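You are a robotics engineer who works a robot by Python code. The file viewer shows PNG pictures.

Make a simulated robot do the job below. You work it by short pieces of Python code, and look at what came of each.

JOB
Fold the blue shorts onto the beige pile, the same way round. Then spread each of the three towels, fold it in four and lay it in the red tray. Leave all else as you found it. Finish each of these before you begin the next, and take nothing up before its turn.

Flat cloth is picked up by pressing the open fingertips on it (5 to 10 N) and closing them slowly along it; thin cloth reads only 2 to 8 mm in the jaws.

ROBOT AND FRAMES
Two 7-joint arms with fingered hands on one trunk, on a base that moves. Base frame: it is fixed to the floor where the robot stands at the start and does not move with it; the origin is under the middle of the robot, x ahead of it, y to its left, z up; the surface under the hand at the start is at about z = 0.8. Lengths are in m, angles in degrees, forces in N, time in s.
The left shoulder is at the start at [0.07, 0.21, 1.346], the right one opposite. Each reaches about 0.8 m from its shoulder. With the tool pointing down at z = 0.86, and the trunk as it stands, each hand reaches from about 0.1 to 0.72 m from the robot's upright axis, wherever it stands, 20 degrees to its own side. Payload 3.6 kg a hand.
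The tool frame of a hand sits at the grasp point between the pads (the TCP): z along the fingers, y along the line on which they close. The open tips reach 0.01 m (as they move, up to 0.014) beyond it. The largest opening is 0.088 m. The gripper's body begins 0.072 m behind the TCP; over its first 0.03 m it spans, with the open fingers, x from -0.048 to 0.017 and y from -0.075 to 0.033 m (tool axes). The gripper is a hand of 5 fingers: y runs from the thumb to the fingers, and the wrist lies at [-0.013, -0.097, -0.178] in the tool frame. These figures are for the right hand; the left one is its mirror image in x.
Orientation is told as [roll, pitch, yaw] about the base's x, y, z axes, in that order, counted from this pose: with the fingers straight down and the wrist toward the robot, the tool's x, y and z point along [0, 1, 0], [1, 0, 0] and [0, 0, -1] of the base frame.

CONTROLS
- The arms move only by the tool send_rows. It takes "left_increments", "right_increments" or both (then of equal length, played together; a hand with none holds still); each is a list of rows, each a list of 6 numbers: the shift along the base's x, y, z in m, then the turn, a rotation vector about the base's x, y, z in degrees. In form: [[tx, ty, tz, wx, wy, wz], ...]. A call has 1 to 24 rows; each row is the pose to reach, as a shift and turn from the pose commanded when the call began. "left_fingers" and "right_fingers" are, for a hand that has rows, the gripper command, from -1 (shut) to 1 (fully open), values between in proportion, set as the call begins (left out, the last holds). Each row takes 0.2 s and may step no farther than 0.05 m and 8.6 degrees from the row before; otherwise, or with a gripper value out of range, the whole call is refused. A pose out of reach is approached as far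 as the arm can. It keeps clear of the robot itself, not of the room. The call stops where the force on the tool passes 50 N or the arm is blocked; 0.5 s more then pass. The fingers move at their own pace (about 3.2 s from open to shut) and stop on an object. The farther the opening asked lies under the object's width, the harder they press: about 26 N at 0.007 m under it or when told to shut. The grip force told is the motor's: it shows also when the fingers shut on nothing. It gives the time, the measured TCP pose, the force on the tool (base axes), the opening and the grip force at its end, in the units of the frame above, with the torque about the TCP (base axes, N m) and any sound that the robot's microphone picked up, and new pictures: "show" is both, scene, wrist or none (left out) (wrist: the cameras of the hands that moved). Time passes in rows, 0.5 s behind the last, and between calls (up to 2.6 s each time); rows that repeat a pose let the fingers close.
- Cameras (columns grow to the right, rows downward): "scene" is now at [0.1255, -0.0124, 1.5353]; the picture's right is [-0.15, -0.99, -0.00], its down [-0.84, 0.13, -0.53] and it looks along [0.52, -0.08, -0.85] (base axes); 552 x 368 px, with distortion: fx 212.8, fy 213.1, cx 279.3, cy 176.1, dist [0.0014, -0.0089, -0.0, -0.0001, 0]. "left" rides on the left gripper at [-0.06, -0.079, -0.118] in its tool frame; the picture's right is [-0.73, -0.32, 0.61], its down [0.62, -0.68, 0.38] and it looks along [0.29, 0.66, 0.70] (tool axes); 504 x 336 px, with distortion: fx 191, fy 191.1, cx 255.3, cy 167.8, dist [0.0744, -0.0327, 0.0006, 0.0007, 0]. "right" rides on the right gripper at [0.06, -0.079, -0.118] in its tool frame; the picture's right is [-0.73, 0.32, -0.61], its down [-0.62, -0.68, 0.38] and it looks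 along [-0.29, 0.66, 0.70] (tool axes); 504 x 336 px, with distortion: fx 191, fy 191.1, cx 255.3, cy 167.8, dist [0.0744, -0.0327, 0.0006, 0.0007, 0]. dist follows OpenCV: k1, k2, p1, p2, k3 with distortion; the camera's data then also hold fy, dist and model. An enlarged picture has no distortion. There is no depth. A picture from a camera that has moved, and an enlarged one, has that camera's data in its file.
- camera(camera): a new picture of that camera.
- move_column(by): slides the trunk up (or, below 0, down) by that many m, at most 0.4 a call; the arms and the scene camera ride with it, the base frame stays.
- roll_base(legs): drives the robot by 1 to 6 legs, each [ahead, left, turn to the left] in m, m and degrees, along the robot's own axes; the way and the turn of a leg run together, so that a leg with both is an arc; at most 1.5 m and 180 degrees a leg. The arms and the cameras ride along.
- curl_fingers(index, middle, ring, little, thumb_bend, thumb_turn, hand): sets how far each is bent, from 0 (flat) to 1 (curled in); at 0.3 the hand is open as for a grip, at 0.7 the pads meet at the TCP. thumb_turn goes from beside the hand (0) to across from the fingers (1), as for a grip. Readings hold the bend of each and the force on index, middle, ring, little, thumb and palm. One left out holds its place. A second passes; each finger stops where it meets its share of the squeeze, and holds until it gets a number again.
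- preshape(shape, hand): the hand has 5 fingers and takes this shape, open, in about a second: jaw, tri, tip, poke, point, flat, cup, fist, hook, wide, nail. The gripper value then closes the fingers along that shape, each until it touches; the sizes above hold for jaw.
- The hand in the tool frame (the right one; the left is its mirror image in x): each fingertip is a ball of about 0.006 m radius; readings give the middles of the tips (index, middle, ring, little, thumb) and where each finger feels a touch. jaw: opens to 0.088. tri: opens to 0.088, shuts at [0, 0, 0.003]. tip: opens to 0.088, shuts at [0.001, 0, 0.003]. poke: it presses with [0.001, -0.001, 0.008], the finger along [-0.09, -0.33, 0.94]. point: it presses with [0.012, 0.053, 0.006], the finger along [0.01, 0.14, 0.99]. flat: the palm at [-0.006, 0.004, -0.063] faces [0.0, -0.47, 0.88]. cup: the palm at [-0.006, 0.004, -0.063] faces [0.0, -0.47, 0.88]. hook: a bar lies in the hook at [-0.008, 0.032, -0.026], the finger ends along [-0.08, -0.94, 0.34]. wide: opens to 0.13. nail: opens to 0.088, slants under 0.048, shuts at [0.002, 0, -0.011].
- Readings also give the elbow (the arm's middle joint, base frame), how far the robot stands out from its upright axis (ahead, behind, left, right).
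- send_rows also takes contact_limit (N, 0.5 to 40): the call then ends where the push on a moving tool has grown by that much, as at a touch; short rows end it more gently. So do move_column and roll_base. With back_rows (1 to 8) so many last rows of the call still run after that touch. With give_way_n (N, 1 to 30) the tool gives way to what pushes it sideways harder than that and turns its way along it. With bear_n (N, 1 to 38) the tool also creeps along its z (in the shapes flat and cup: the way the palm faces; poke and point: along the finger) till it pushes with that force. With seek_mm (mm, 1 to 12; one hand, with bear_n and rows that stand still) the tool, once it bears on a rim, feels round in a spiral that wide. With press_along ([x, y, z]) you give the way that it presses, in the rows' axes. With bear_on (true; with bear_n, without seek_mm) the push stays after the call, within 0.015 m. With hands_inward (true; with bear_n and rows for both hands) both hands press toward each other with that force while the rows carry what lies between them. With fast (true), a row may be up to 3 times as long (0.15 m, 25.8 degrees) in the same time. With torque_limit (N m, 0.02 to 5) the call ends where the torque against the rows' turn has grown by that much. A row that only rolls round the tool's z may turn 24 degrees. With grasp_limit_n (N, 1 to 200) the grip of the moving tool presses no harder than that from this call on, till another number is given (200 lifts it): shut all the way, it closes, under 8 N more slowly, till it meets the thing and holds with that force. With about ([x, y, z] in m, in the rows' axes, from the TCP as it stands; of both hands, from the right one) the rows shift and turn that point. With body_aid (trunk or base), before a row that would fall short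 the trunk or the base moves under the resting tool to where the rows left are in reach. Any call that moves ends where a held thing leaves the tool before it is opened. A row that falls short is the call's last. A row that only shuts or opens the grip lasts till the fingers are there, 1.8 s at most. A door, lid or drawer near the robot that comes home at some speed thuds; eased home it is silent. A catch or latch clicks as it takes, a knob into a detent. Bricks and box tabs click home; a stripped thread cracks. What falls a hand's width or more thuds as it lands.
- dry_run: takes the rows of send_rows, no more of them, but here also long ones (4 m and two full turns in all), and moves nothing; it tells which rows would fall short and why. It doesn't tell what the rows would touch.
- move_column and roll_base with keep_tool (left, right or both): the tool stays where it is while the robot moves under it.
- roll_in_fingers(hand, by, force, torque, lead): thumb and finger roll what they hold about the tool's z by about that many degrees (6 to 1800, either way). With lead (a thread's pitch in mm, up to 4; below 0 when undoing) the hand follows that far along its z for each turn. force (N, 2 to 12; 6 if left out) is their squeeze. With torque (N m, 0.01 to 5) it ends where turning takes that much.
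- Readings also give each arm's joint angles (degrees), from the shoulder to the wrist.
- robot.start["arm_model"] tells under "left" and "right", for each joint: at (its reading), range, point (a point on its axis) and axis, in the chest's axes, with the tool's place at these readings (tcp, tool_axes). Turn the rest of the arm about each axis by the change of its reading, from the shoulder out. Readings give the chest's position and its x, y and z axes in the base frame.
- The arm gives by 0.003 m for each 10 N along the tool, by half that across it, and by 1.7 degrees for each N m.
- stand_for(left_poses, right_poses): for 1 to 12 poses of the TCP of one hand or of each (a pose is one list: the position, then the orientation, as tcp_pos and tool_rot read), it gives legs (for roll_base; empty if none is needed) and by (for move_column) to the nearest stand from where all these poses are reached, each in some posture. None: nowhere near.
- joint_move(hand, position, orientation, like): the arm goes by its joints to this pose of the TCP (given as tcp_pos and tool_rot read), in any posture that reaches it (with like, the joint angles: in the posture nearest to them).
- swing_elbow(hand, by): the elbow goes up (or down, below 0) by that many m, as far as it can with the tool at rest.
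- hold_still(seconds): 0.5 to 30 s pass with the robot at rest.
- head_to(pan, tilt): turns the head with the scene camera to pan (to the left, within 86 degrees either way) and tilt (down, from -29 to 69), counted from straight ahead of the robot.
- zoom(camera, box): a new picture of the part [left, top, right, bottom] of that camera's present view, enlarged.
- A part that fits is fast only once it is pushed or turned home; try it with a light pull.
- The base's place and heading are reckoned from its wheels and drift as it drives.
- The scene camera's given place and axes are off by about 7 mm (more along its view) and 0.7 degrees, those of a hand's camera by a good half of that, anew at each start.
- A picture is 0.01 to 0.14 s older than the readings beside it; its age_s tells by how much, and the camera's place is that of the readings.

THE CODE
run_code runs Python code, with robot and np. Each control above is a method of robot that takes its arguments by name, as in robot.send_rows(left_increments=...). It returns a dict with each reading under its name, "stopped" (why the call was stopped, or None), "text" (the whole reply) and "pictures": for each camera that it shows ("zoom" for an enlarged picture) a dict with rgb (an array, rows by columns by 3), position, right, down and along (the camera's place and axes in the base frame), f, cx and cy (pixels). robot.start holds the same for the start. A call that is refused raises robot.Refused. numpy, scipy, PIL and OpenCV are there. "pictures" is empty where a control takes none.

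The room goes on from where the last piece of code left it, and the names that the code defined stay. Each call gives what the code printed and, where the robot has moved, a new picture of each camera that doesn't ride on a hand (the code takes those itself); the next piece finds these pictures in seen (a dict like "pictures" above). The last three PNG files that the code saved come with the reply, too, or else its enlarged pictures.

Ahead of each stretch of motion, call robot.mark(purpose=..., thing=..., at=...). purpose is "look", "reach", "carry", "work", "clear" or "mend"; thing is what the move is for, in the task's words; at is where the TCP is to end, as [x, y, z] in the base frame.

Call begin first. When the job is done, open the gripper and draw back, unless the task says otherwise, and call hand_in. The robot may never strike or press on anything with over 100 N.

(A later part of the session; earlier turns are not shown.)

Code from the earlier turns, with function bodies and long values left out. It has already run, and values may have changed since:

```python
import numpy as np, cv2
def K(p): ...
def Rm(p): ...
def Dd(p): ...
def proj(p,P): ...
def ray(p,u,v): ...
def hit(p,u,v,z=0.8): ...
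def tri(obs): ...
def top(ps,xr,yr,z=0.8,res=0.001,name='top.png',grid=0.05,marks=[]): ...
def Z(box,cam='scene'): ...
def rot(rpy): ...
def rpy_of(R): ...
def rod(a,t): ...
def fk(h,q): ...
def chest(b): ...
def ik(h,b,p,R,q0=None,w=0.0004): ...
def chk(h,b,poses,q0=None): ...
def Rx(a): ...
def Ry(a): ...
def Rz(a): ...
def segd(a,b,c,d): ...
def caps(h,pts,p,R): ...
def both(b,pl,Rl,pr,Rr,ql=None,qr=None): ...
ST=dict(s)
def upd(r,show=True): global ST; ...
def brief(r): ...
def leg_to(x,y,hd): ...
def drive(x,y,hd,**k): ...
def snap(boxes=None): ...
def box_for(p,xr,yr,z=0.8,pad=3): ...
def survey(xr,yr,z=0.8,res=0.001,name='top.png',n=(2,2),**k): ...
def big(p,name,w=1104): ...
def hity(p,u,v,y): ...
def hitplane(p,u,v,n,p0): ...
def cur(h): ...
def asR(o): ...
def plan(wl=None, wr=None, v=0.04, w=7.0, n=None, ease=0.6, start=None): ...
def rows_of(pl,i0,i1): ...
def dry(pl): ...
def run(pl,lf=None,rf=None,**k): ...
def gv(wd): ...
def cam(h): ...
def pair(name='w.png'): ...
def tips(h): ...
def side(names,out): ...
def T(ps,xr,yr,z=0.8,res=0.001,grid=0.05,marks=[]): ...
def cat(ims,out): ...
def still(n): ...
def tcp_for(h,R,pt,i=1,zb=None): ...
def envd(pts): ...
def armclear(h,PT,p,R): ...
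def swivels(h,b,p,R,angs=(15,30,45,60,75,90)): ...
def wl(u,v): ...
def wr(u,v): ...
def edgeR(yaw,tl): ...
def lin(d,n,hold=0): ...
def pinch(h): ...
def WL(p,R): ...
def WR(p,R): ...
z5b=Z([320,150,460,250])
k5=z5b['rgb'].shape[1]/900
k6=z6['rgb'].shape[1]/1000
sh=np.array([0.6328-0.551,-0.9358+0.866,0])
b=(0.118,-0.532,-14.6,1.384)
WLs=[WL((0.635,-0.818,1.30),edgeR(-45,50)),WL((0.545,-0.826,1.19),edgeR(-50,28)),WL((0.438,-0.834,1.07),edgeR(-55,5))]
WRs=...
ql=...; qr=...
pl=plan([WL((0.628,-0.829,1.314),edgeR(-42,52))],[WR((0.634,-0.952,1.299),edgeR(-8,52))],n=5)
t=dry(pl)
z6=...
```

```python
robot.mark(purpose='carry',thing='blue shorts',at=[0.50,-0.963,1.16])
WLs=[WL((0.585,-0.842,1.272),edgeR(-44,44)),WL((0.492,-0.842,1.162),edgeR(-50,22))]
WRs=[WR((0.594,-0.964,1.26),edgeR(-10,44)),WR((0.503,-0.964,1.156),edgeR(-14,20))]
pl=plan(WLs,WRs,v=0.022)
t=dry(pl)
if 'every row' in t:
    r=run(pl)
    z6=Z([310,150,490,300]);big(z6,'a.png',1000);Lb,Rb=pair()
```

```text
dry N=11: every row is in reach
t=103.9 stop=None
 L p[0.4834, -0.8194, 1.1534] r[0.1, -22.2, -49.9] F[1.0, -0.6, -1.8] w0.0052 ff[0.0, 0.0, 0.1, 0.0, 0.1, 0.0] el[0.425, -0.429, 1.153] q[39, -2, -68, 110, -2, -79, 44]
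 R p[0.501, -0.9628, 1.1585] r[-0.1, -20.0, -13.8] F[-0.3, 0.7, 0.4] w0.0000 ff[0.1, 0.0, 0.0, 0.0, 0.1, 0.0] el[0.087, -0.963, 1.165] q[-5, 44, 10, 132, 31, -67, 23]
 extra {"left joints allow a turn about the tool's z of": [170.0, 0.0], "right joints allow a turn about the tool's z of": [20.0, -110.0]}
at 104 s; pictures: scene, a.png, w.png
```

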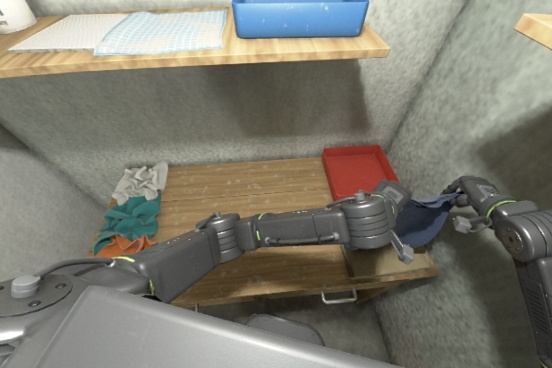

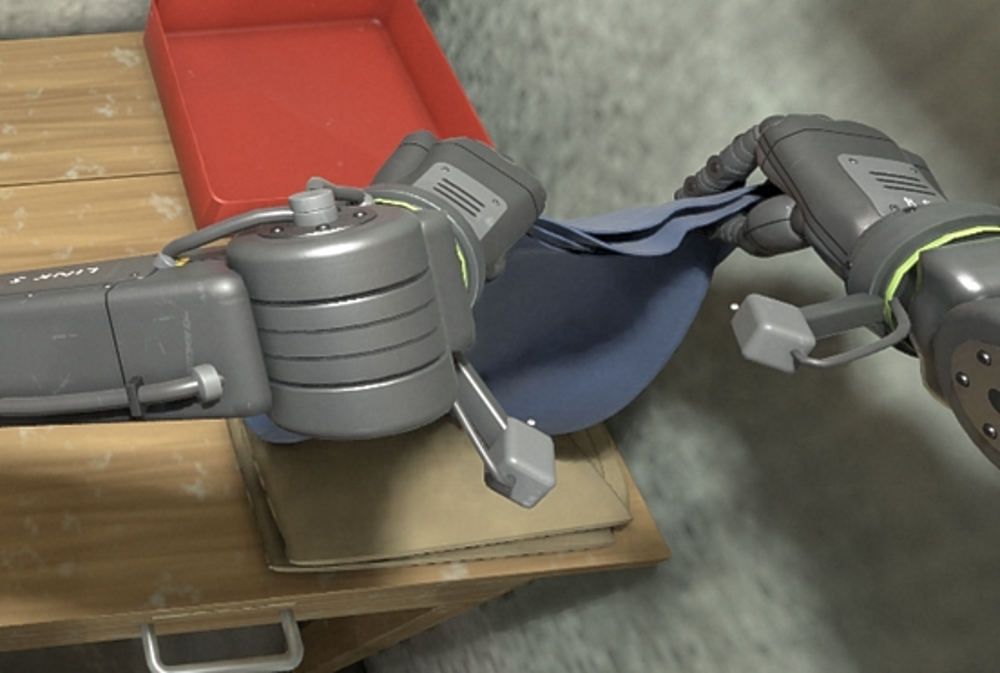

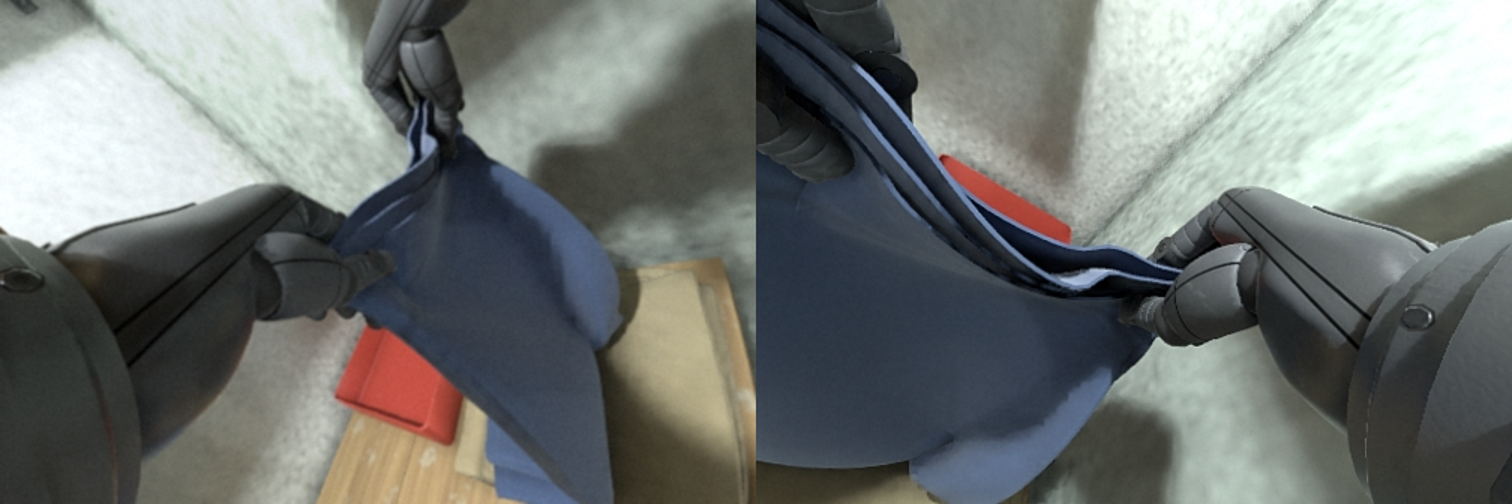

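```python
zl=Z([290,140,504,336],'left');big(zl,'b.png',900)
cat([T(Lb,(0.36,0.76),(-1.14,-0.74),0.82,0.0007,0.05),T([snap(),z6],(0.36,0.76),(-1.14,-0.74),0.82,0.0007,0.05)],'a.png')
WLs=[WL((0.423,-0.842,1.082),edgeR(-55,10))];WRs=[WR((0.434,-0.964,1.08),edgeR(-18,2))]
b=(0.118,-0.532,-14.6,1.384)
both(b,*WLs[0],*WRs[0],ST['left_joint angles'],ST['right_joint angles']);swivels('right',b,*WRs[0],(30,45,60,80))
dry(plan(WLs,WRs,v=0.022))
```

```text
L 0.000 0.0 [ 50  -1 -87 107  11 -79  60] [ 0.46 -0.44  1.19] | R 0.000 0.0 [-15  45  11 131  34 -76  25] [ 0.05 -0.96  1.17] clear 0.040
r d0.30  | 30: j6 81 [ 0.08 -0.89  1.11] 0.06 sh120 | 45: j6 74 [ 0.06 -0.94  1.15] 0.03 sh120 | 60: j6 66 [ 0.05 -0.98  1.2 ] 0.02 sh120 | 80: j6 56 [ 0.05 -1.03  1.27] 0.04 sh120
dry N=6: every row is in reach
at 104 s; pictures: scene, b.png, a.png
```

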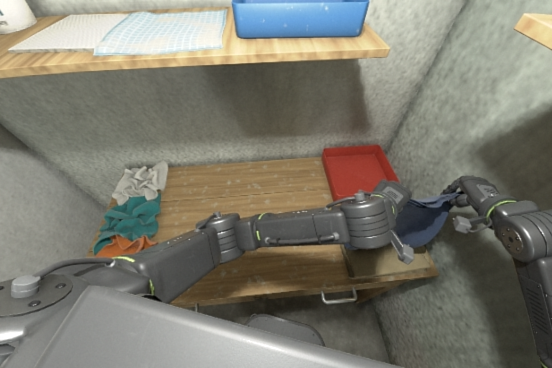

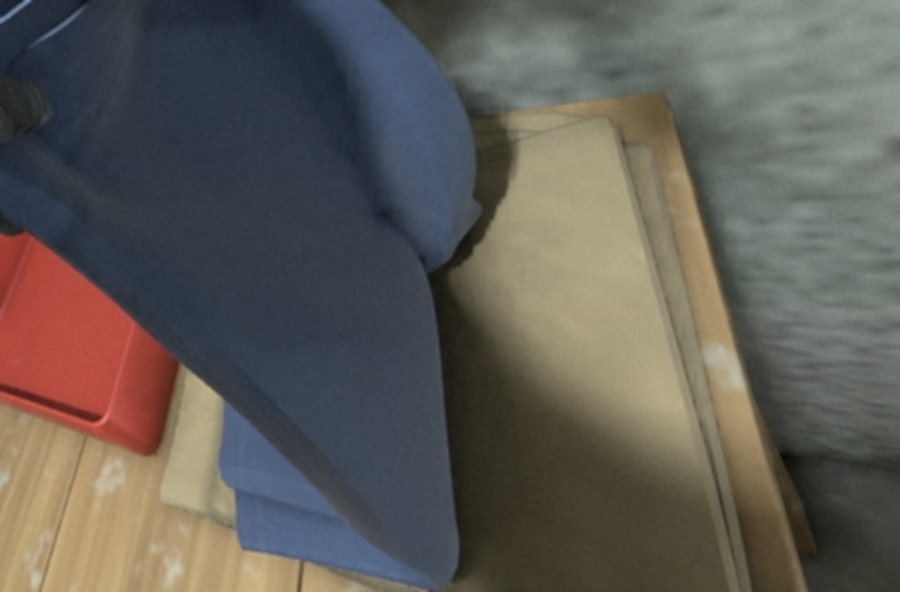

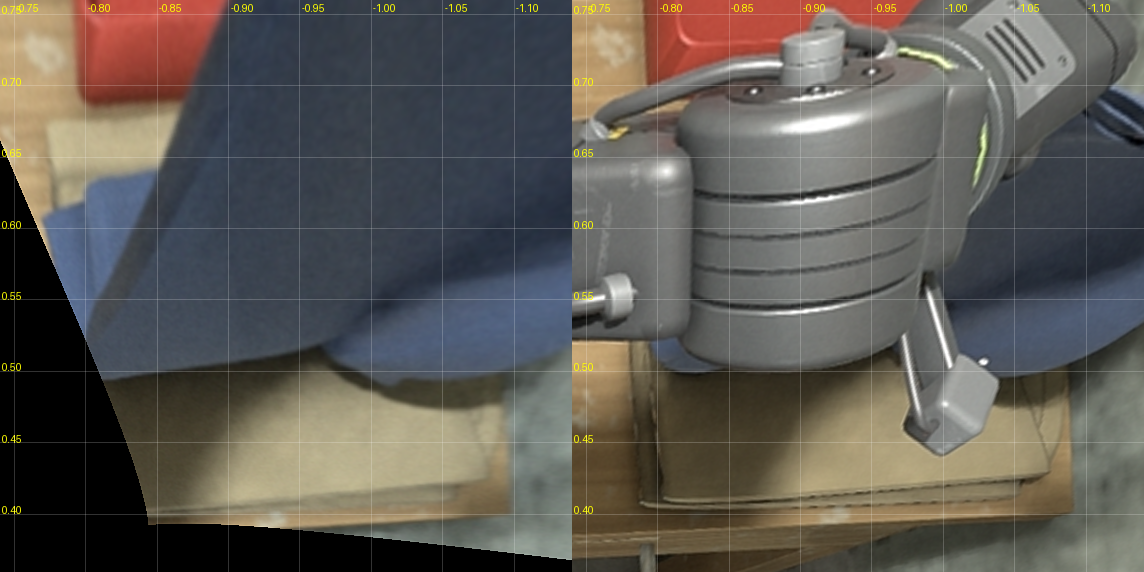

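```python
def gripR(yaw,tl,roll): return edgeR(yaw,tl)@Rz(roll)
for ro in(15,-15):
    R=gripR(5,50,ro);print(ro,'outward',-R[:,0],'wrist',R@np.array([-0.013,-0.097,-0.178]))
RRt=gripR(8,50,-15)
RLt=edgeR(-42,52)
WLs=[WL((0.57,-0.843,1.26),edgeR(-44,42)),WL((0.628,-0.845,1.325),RLt)]
WRs=[WR((0.58,-0.964,1.252),gripR(-2,40,-8)),WR((0.636,-0.965,1.315),RRt)]
ql,qr=ST['left_joint angles'],ST['right_joint angles']
for a,c in zip(WLs,WRs):
    ql,qr=both(b,*a,*c,ql,qr);swivels('right',b,*c,(30,45,60,80))
pl=plan(WLs,WRs,v=0.025);t=dry(pl)
```

```text
15 outward [-0.0815 -0.9767 -0.1983] wrist [-0.1991 -0.0048  0.0401]
-15 outward [ 0.2499 -0.9478  0.1983] wrist [-0.1904 -0.0545  0.0452]
L 0.000 0.0 [ 44   1 -62 109 -13 -68  48] [ 0.45 -0.43  1.17] | R 0.000 0.0 [  9  49   5 121  51 -45   1] [ 0.13 -1.    1.19] clear 0.070
r d0.35  | 30: j6 53 [ 0.17 -0.95  1.15] 0.07 shtop0 | 45: j6 42 [ 0.14 -0.99  1.18] 0.07 shtop0 | 60: j6 32 [ 0.12 -1.02  1.23] 0.06 shtop0 | 80: j6 19 [ 0.11 -1.05  1.31] 0.03 wallR0
L 0.000 0.0 [ 50   1 -57 103 -15 -58  50] [ 0.47 -0.43  1.2 ] | R 0.000 0.0 [ 27  43   1 104  79 -46 -35] [ 0.21 -0.99  1.2 ] clear 0.067
r d0.42  | 30: j6 49 [ 0.22 -0.97  1.19] 0.05 wallR1 | 45: j6 38 [ 0.19 -1.01  1.22] 0.05 wallR1 | 60: j6 27 [ 0.17 -1.04  1.26] 0.05 wallR0 | 80: j6 14 [ 0.16 -1.06  1.33] 0.03 wallR0
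dry N=10: every row is in reach
at 104 s; pictures: scene
```

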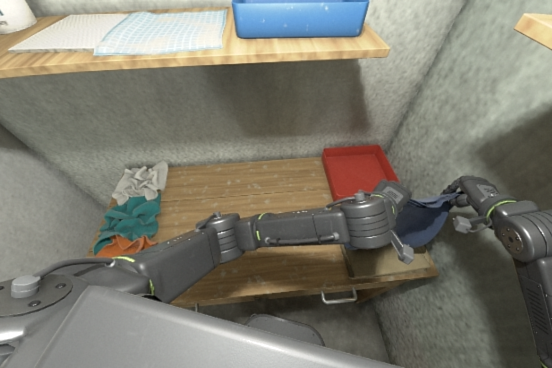

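```python
robot.mark(purpose='mend',thing='blue shorts',at=[0.636,-0.965,1.315])
r=run(pl)
z6=Z([310,130,470,260]);big(z6,'a.png',1000);Lb,Rb=pair()
print(ST['left_fingertips'],pinch('left'),pinch('right'))
```

```text
t=107.0 stop=None
 L p[0.6228, -0.8295, 1.3059] r[-0.1, -52.0, -42.2] F[2.1, -1.3, -3.1] w0.0052 ff[0.0, 0.1, 0.0, 0.0, 0.0, 0.0] el[0.469, -0.429, 1.196] q[49, 0, -57, 103, -15, -58, 49]
 R p[0.6336, -0.9656, 1.3161] r[-16.8, -47.7, 30.7] F[-1.0, 2.3, -0.8] w0.0000 ff[0.1, 0.0, 0.0, 0.0, 0.0, 0.1] el[0.182, -1.015, 1.232] q[28, 53, -7, 104, 85, -36, -33]
 extra {"left joints allow a turn about the tool's z of": [70.0, -30.0], "right joints allow a turn about the tool's z of": [80.0, -160.0]}
[[-0.0047, 0.0295, 0.0034], [0.0074, -0.0033, 0.0009], [0.0232, 0.0132, 0.0008], [0.0359, 0.0184, -0.0094], [-0.0117, 0.0189, -0.0049]] [ 0.6284 -0.8453  1.3248] [ 0.6364 -0.9649  1.3149]
at 107 s; pictures: scene, a.png, w.png
```

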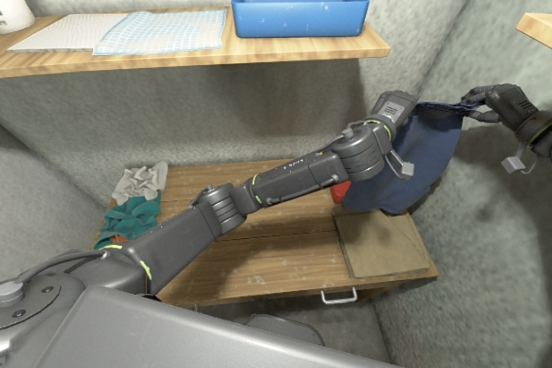

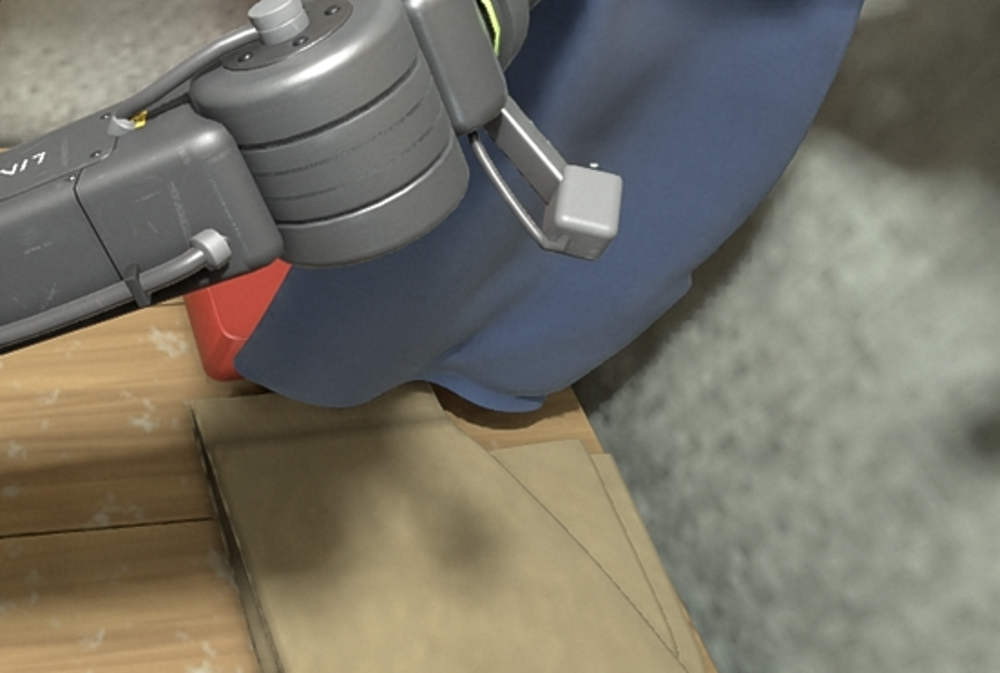

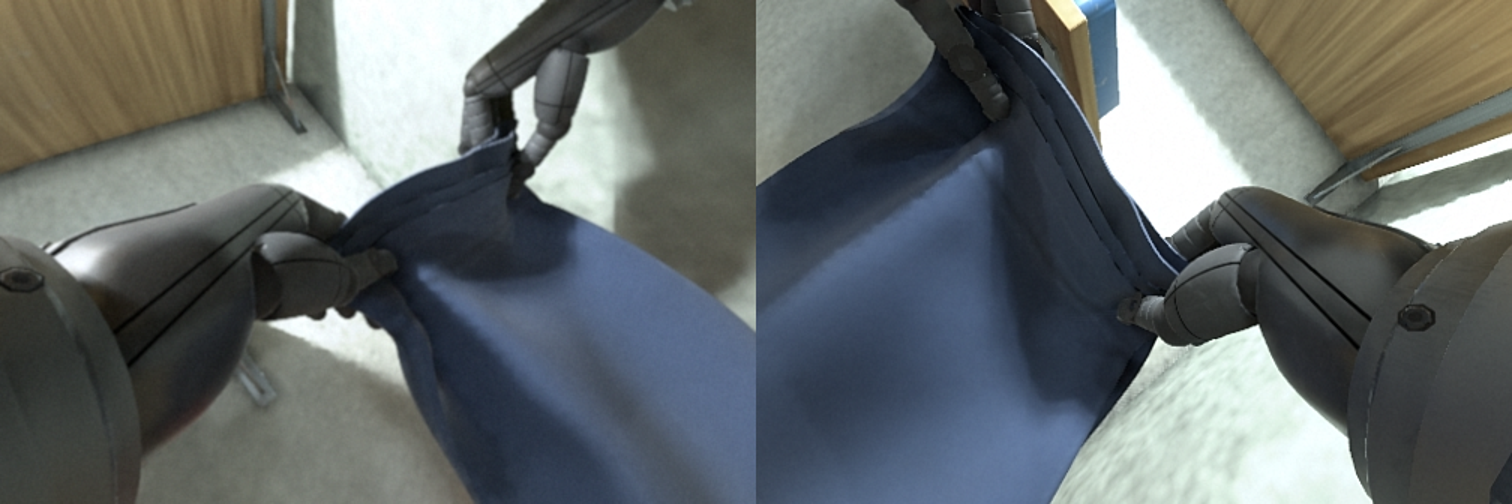

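```python
z6=Z([330,150,450,240]);big(z6,'a.png',1100)
k=z6['rgb'].shape[1]/1100
```

```text
at 110 s; pictures: a.png
```

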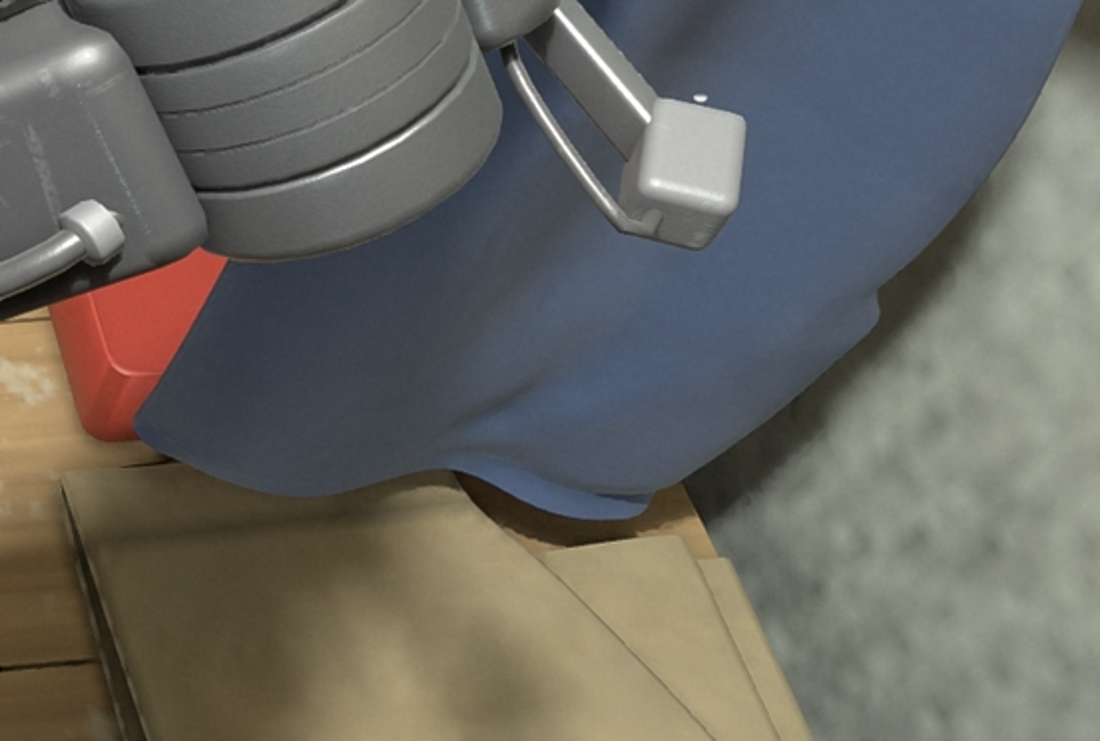

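```python
robot.mark(purpose='carry',thing='blue shorts',at=[0.525,-0.95,1.20])
WLs=[WL((0.58,-0.84,1.293),edgeR(-44,46)),WL((0.515,-0.83,1.21),edgeR(-47,32))]
WRs=[WR((0.588,-0.96,1.286),gripR(8,44,-15)),WR((0.523,-0.95,1.206),gripR(0,28,-12))]
ql,qr=ST['left_joint angles'],ST['right_joint angles']
for a,c in zip(WLs,WRs):
    ql,qr=both(b,*a,*c,ql,qr);swivels('right',b,*c,(30,45,60,80))
pl=plan(WLs,WRs,v=0.04,n=5,ease=0.2);t=dry(pl)
if 'every row' in t:
    r=run(pl)
    z6=Z([310,150,490,300]);big(z6,'a.png',1000);Lb,Rb=pair()
```

```text
L 0.000 0.0 [ 46   1 -60 110 -13 -66  47] [ 0.46 -0.43  1.18] | R 0.000 0.0 [ 15  59   0 112  84 -37 -27] [ 0.13 -1.03  1.24] clear 0.069
r d0.38  | 30: j6 56 [ 0.18 -0.97  1.17] 0.06 wallR1 | 45: j6 45 [ 0.15 -1.    1.2 ] 0.06 wallR1 | 60: j6 33 [ 0.13 -1.03  1.25] 0.05 wallR0 | 80: j6 18 [ 0.11 -1.06  1.33] 0.03 wallR0
L 0.000 0.0 [ 39   1 -66 115  -8 -76  46] [ 0.43 -0.42  1.15] | R 0.000 0.0 [ -4  54  12 126  61 -51  -4] [ 0.09 -1.    1.21] clear 0.072
r d0.32  | 30: j6 67 [ 0.13 -0.94  1.14] 0.07 shtop0 | 45: j6 56 [ 0.1  -0.98  1.18] 0.07 shtop0 | 60: j6 44 [ 0.08 -1.01  1.23] 0.05 sh120 | 80: j6 28 [ 0.07 -1.05  1.31] 0.04 wallR0
dry N=5: every row is in reach
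t=111.9 stop=None
 L p[0.5071, -0.8096, 1.197] r[0.0, -32.3, -46.6] F[1.2, -0.7, -1.9] w0.0052 ff[0.1, 0.0, 0.0, 0.0, 0.0, 0.0] el[0.433, -0.417, 1.155] q[40, 1, -67, 115, -9, -77, 46]
 R p[0.5203, -0.9503, 1.2081] r[-6.6, -27.5, 13.3] F[-0.3, 1.0, 1.2] w0.0000 ff[0.1, 0.1, 0.0, 0.1, 0.0, 0.0] el[0.074, -1.019, 1.243] q[-8, 62, 12, 127, 60, -44, 2]
 extra {"left joints allow a turn about the tool's z of": [200.0, -10.0], "right joints allow a turn about the tool's z of": [50.0, -200.0]}
at 112 s; pictures: scene, a.png, w.png
```

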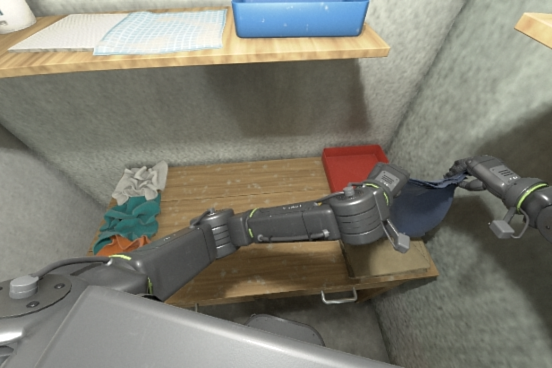

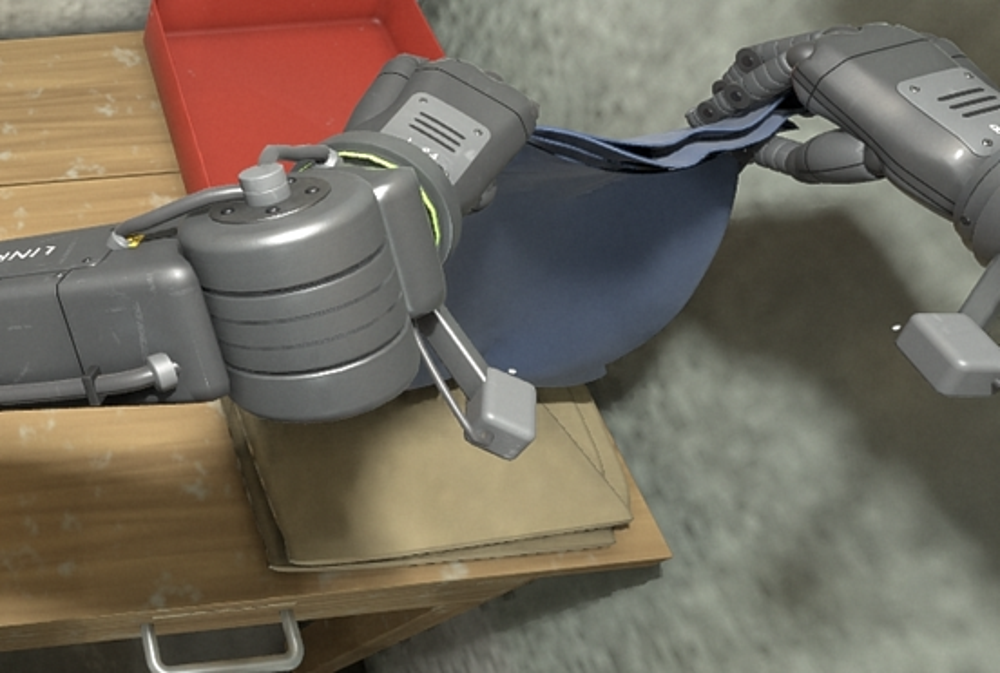

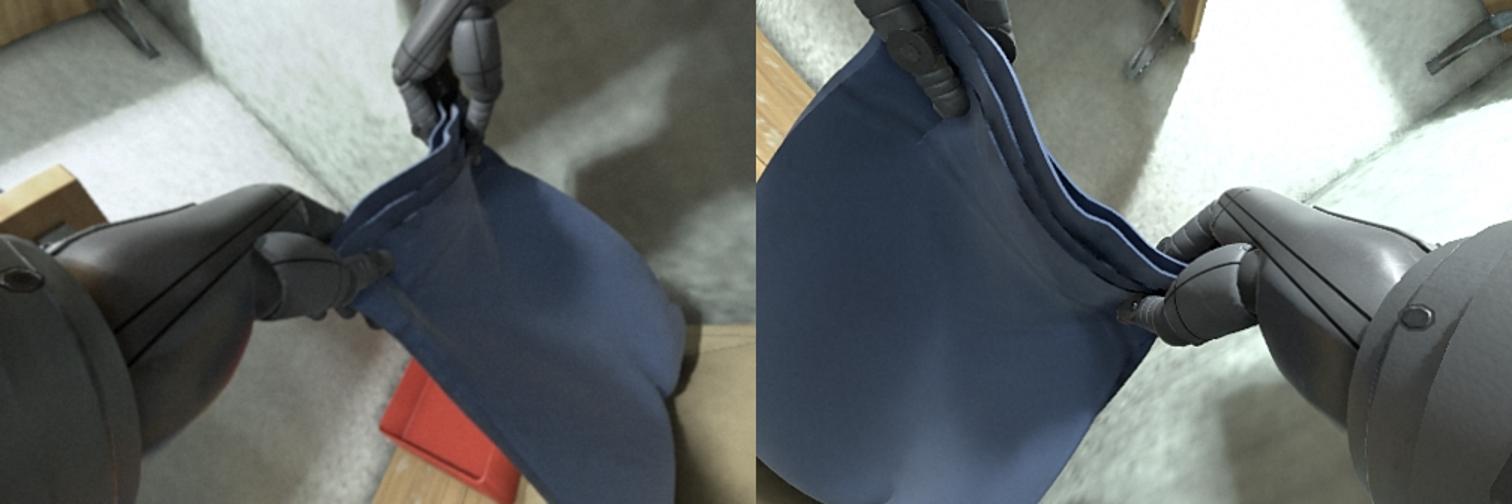

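```python
zl=Z([380,170,504,336],'left');big(zl,'b.png',700)
z7=Z([380,200,440,260]);big(z7,'c.png',700)
cat([T([Lb,zl],(0.40,0.76),(-1.16,-0.76),0.82,0.0007,0.05),T([snap(),z6,z7],(0.40,0.76),(-1.16,-0.76),0.82,0.0007,0.05)],'a.png')
print(Lb['position'],z7['position'])
```

```text
[ 0.3738 -0.7562  1.2554] [ 0.2502 -0.5501  1.5808]
at 113 s; pictures: b.png, c.png, a.png
```

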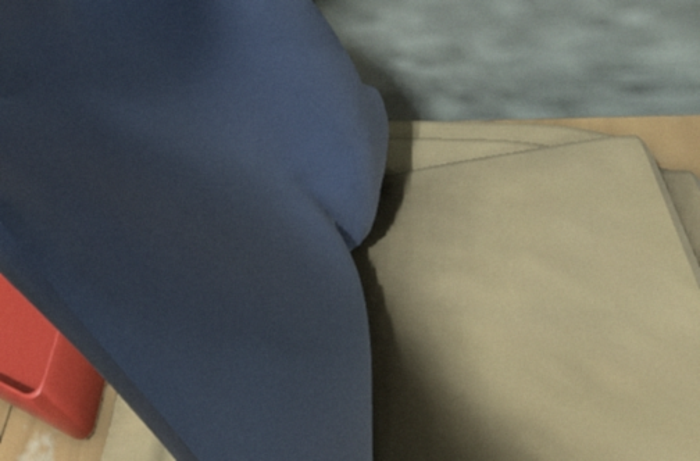

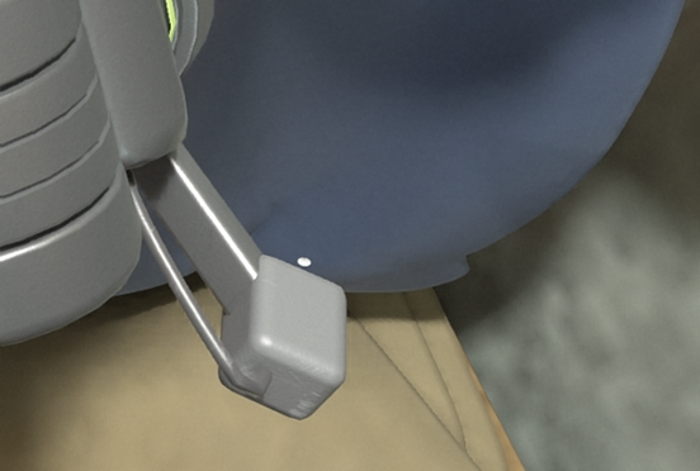

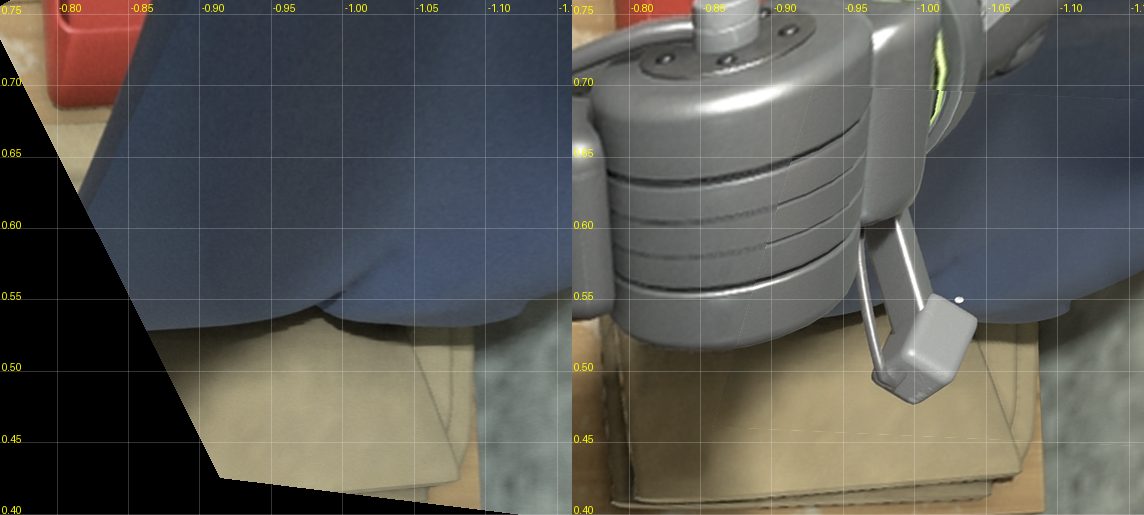

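```python
robot.mark(purpose='mend',thing='blue shorts',at=[0.52,-0.80,1.225])
WLs=[WL((0.512,-0.68,1.228),edgeR(-42,38))]
WRs=[WR((0.52,-0.80,1.224),gripR(8,34,-12))]
both(b,*WLs[0],*WRs[0],ST['left_joint angles'],ST['right_joint angles'])
pl=plan(WLs,WRs,v=0.025);t=dry(pl)
if 'every row' in t:
    r=run(pl)
    z6=Z([280,150,460,300]);big(z6,'a.png',1000);Lb,Rb=pair()
```

```text
L 0.009 0.3 [ 29  24 -61 142 -13 -77  47] [ 0.41 -0.29  1.14] | R 0.004 0.7 [  6  45  -7 142  40 -56  10] [ 0.13 -0.98  1.17] clear 0.070
dry N=7: every row is in reach
t=115.2 stop=None
 L p[0.5031, -0.6609, 1.2139] r[0.0, -37.6, -42.0] F[1.6, -1.2, -2.5] w0.0052 ff[0.1, 0.1, 0.1, 0.1, 0.0, 0.0] el[0.417, -0.283, 1.14] q[30, 25, -62, 144, -13, -79, 48]
 R p[0.5177, -0.8004, 1.2269] r[-7.8, -33.0, 22.6] F[-0.3, 1.1, -0.3] w0.0000 ff[0.0, 0.1, 0.0, 0.0, 0.0, 0.1] el[0.124, -0.9871, 1.186] q[6, 50, -8, 143, 39, -54, 15]
 extra {"left joints allow a turn about the tool's z of": [290.0, -30.0], "right joints allow a turn about the tool's z of": [0.0, -270.0]}
at 116 s; pictures: scene, a.png, w.png
```

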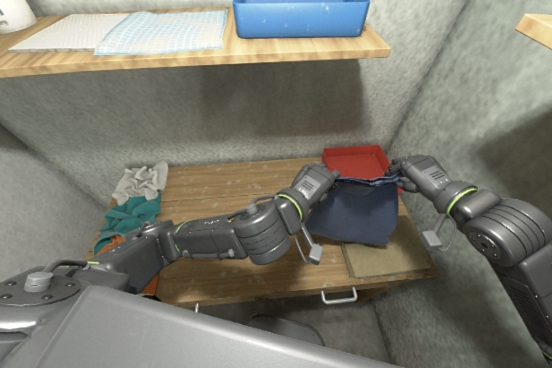

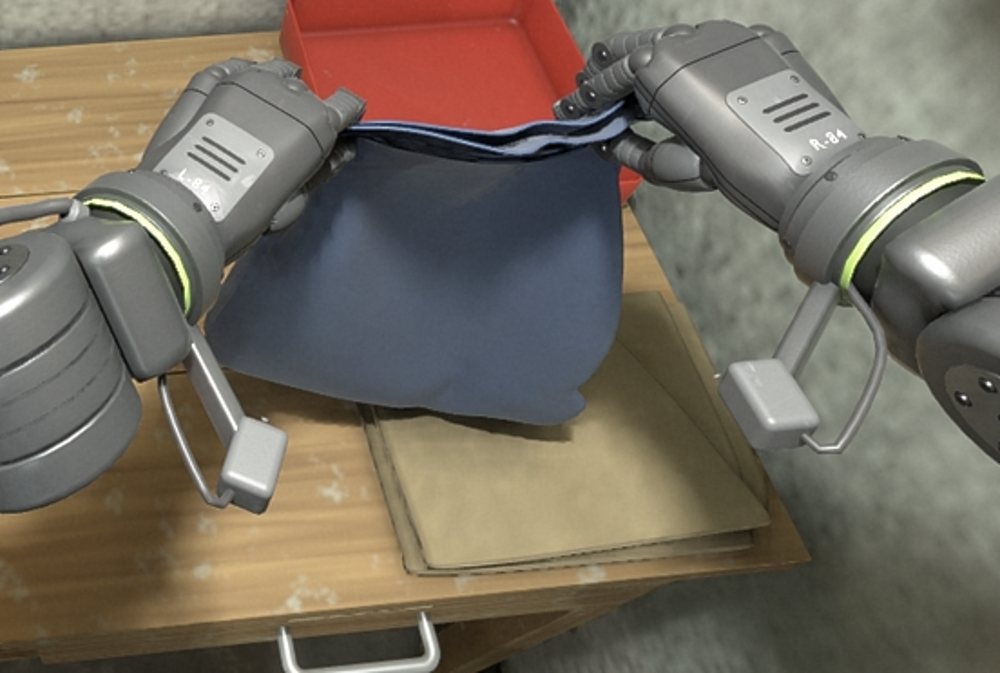

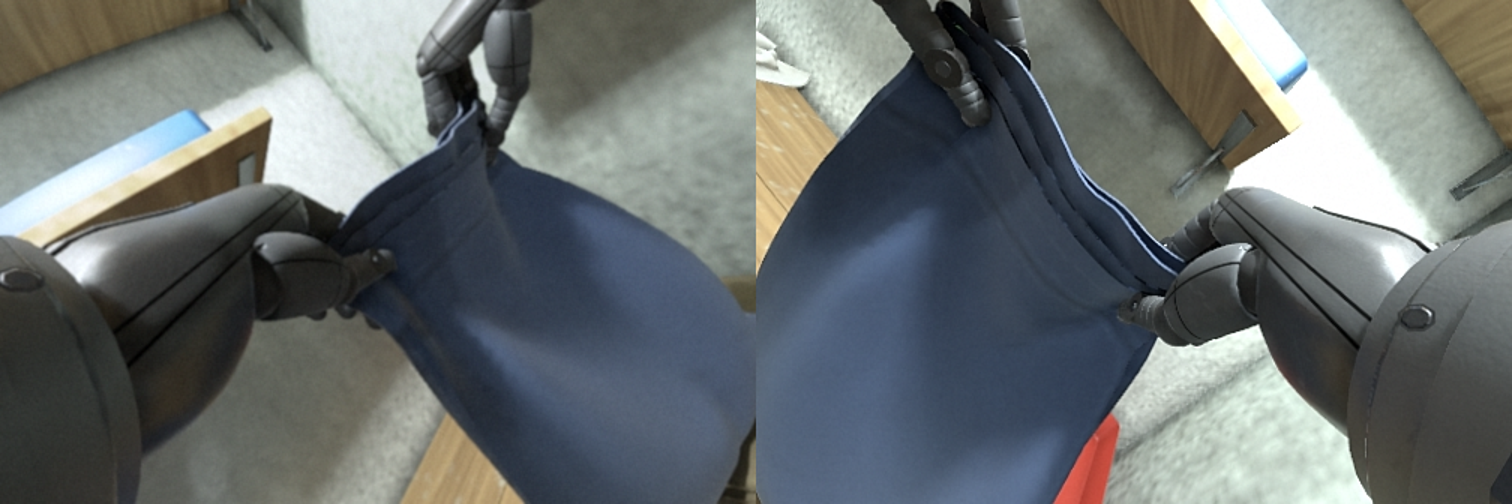

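```python
robot.mark(purpose='mend',thing='blue shorts',at=[0.51,-0.57,1.227])
r=drive(0.112,-0.30,-14.6)
r=drive(-0.05,-0.33,-14.6,keep_tool='both')
print(pinch('left'),pinch('right'))
z6=Z([240,130,400,260]);big(z6,'a.png',1000);Lb,Rb=pair()
```

```text
t=118.0 stop=None
 L p[0.4971, -0.4232, 1.2141] r[0.0, -37.7, -41.9] F[2.0, -0.7, -1.9] w0.0052 ff[0.0, 0.1, 0.0, 0.0, 0.0, 0.0] el[0.412, -0.047, 1.14] q[30, 25, -62, 144, -13, -79, 48]
 R p[0.5112, -0.5622, 1.227] r[-8.0, -32.9, 22.7] F[0.4, 1.2, -1.0] w0.0000 ff[0.0, 0.0, 0.0, 0.0, 0.0, 0.1] el[0.118, -0.751, 1.186] q[6, 50, -8, 143, 39, -54, 15]
 base [0.1162, -0.2961, -14.8] [0.48, 0.27, 0.39, 0.52] [0.1154, -0.2941, 1.3839]
t=122.1 stop=None
 L p[0.4969, -0.4225, 1.2136] r[0.0, -37.6, -41.7] F[1.7, -0.7, -1.9] w0.0052 ff[0.0, 0.0, 0.0, 0.1, 0.1, 0.0] el[0.282, -0.025, 1.199] q[40, 37, -49, 122, 12, -52, 44]
 R p[0.5104, -0.5615, 1.2257] r[-7.9, -32.9, 22.8] F[-0.2, 1.1, -0.3] w0.0000 ff[0.1, 0.1, 0.1, 0.1, 0.0, 0.0] el[0.108, -0.723, 1.177] q[36, 28, -29, 111, 34, -55, 6]
 base [-0.0539, -0.3319, -14.5] [0.63, 0.27, 0.45, 0.42] [-0.05, -0.3287, 1.3844]
[ 0.5058 -0.4411  1.2282] [ 0.5128 -0.5609  1.2237]
at 123 s; pictures: scene, a.png, w.png
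```

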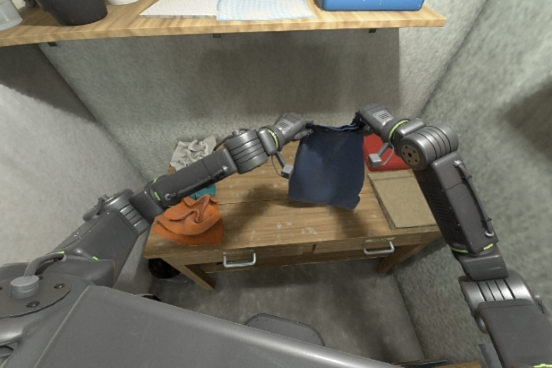

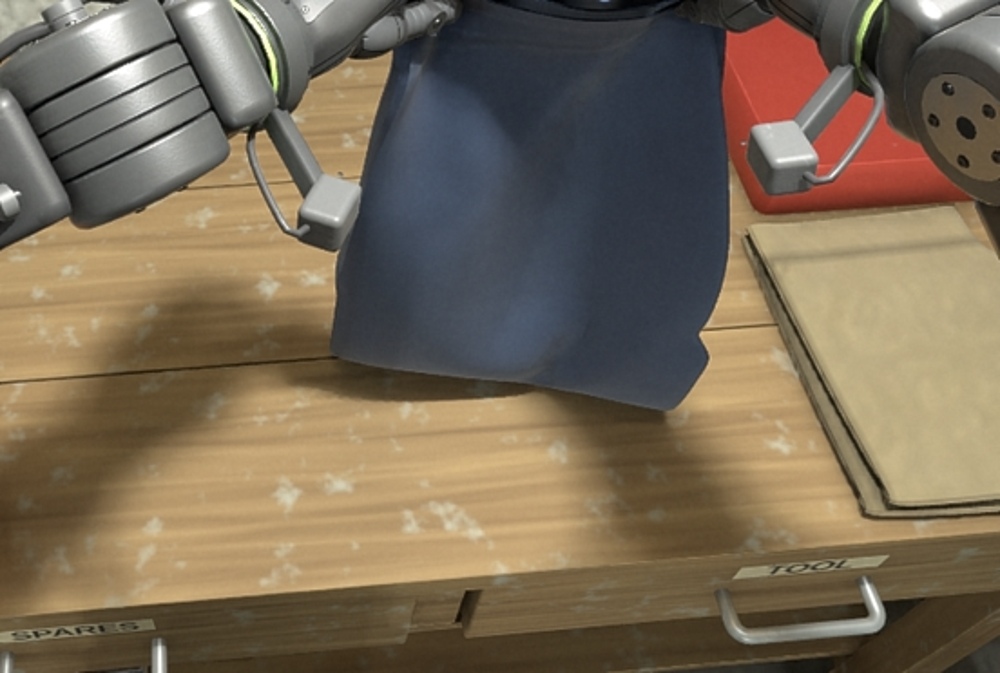

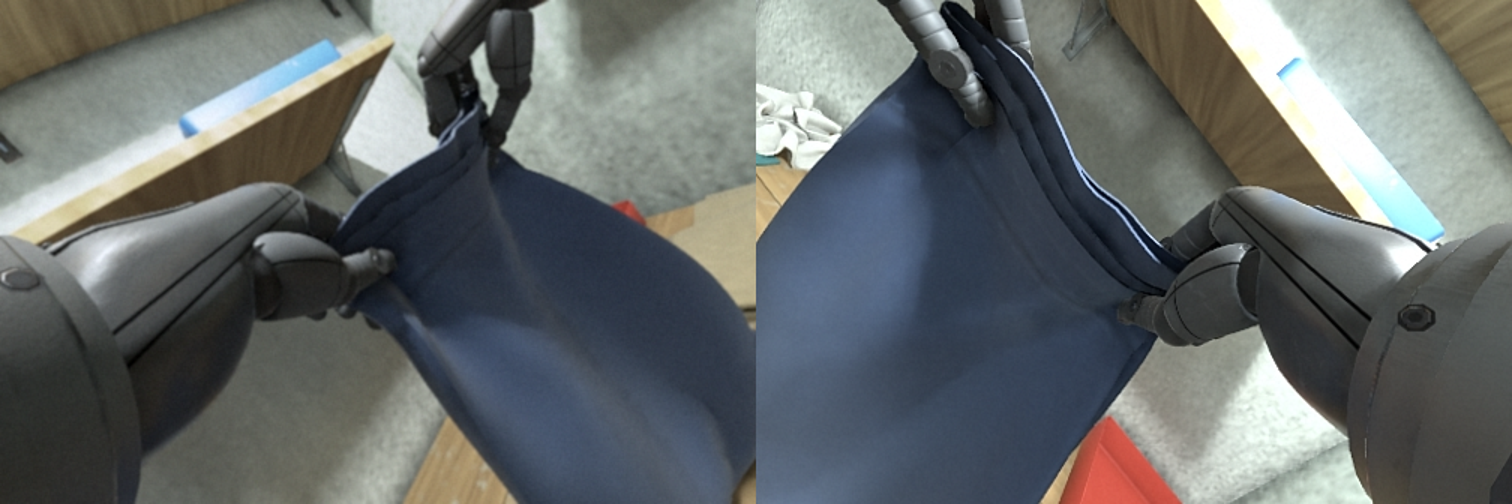

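```python
robot.mark(purpose='work',thing='blue shorts',at=[0.36,-0.565,1.06])
b=(-0.054,-0.332,-14.5,1.384)
WLs=[WL((0.425,-0.445,1.172),edgeR(-38,25)),WL((0.352,-0.448,1.062),edgeR(-35,12))]
WRs=[WR((0.433,-0.565,1.168),gripR(8,24,-6)),WR((0.359,-0.569,1.06),gripR(8,10,0))]
both(b,*WLs[1],*WRs[1],ST['left_joint angles'],ST['right_joint angles']);swivels('right',b,*WRs[1],(30,45,60,80))
pl=plan(WLs,WRs,v=0.025);t=dry(pl)
if 'every row' in t:
    r=run(pl)
    S7,raw=survey((0.28,0.72),(-0.80,-0.30),n=(1,2),name='a.png',res=0.0007);Lb,Rb=pair()
```

```text
L 0.000 0.1 [ 13  22 -52 129  -5 -79  39] [ 0.17 -0.08  1.1 ] | R 0.000 0.0 [  9  34 -29 127  20 -69  23] [-0.01 -0.73  1.13] clear 0.066
r d0.32  | 30: j6 66 [-0.02 -0.69  1.11] 0.12 sh120 | 45: j6 62 [-0.01 -0.74  1.14] 0.05 sh120 | 60: j6 57 [ 0.01 -0.79  1.19] 0.02 sh120 | 80: j6 51 [ 0.05 -0.82  1.26] 0.04 sh120
dry N=11: every row is in reach
t=125.9 stop=None
 L p[0.3372, -0.4291, 1.0572] r[0.1, -12.0, -34.9] F[0.1, -0.6, -0.2] w0.0052 ff[0.1, 0.0, 0.0, 0.1, 0.0, 0.1] el[0.224, -0.061, 1.133] q[25, 27, -65, 128, -3, -81, 53]
 R p[0.357, -0.5707, 1.0631] r[0.3, -9.9, 8.0] F[0.1, 0.9, -0.9] w0.0000 ff[0.0, 0.0, 0.0, 0.1, 0.1, 0.0] el[-0.017, -0.728, 1.135] q[9, 36, -28, 127, 21, -68, 23]
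 extra {"left joints allow a turn about the tool's z of": [270.0, 0.0], "right joints allow a turn about the tool's z of": [20.0, -230.0]}
at 126 s; pictures: scene, a.png, w.png
```

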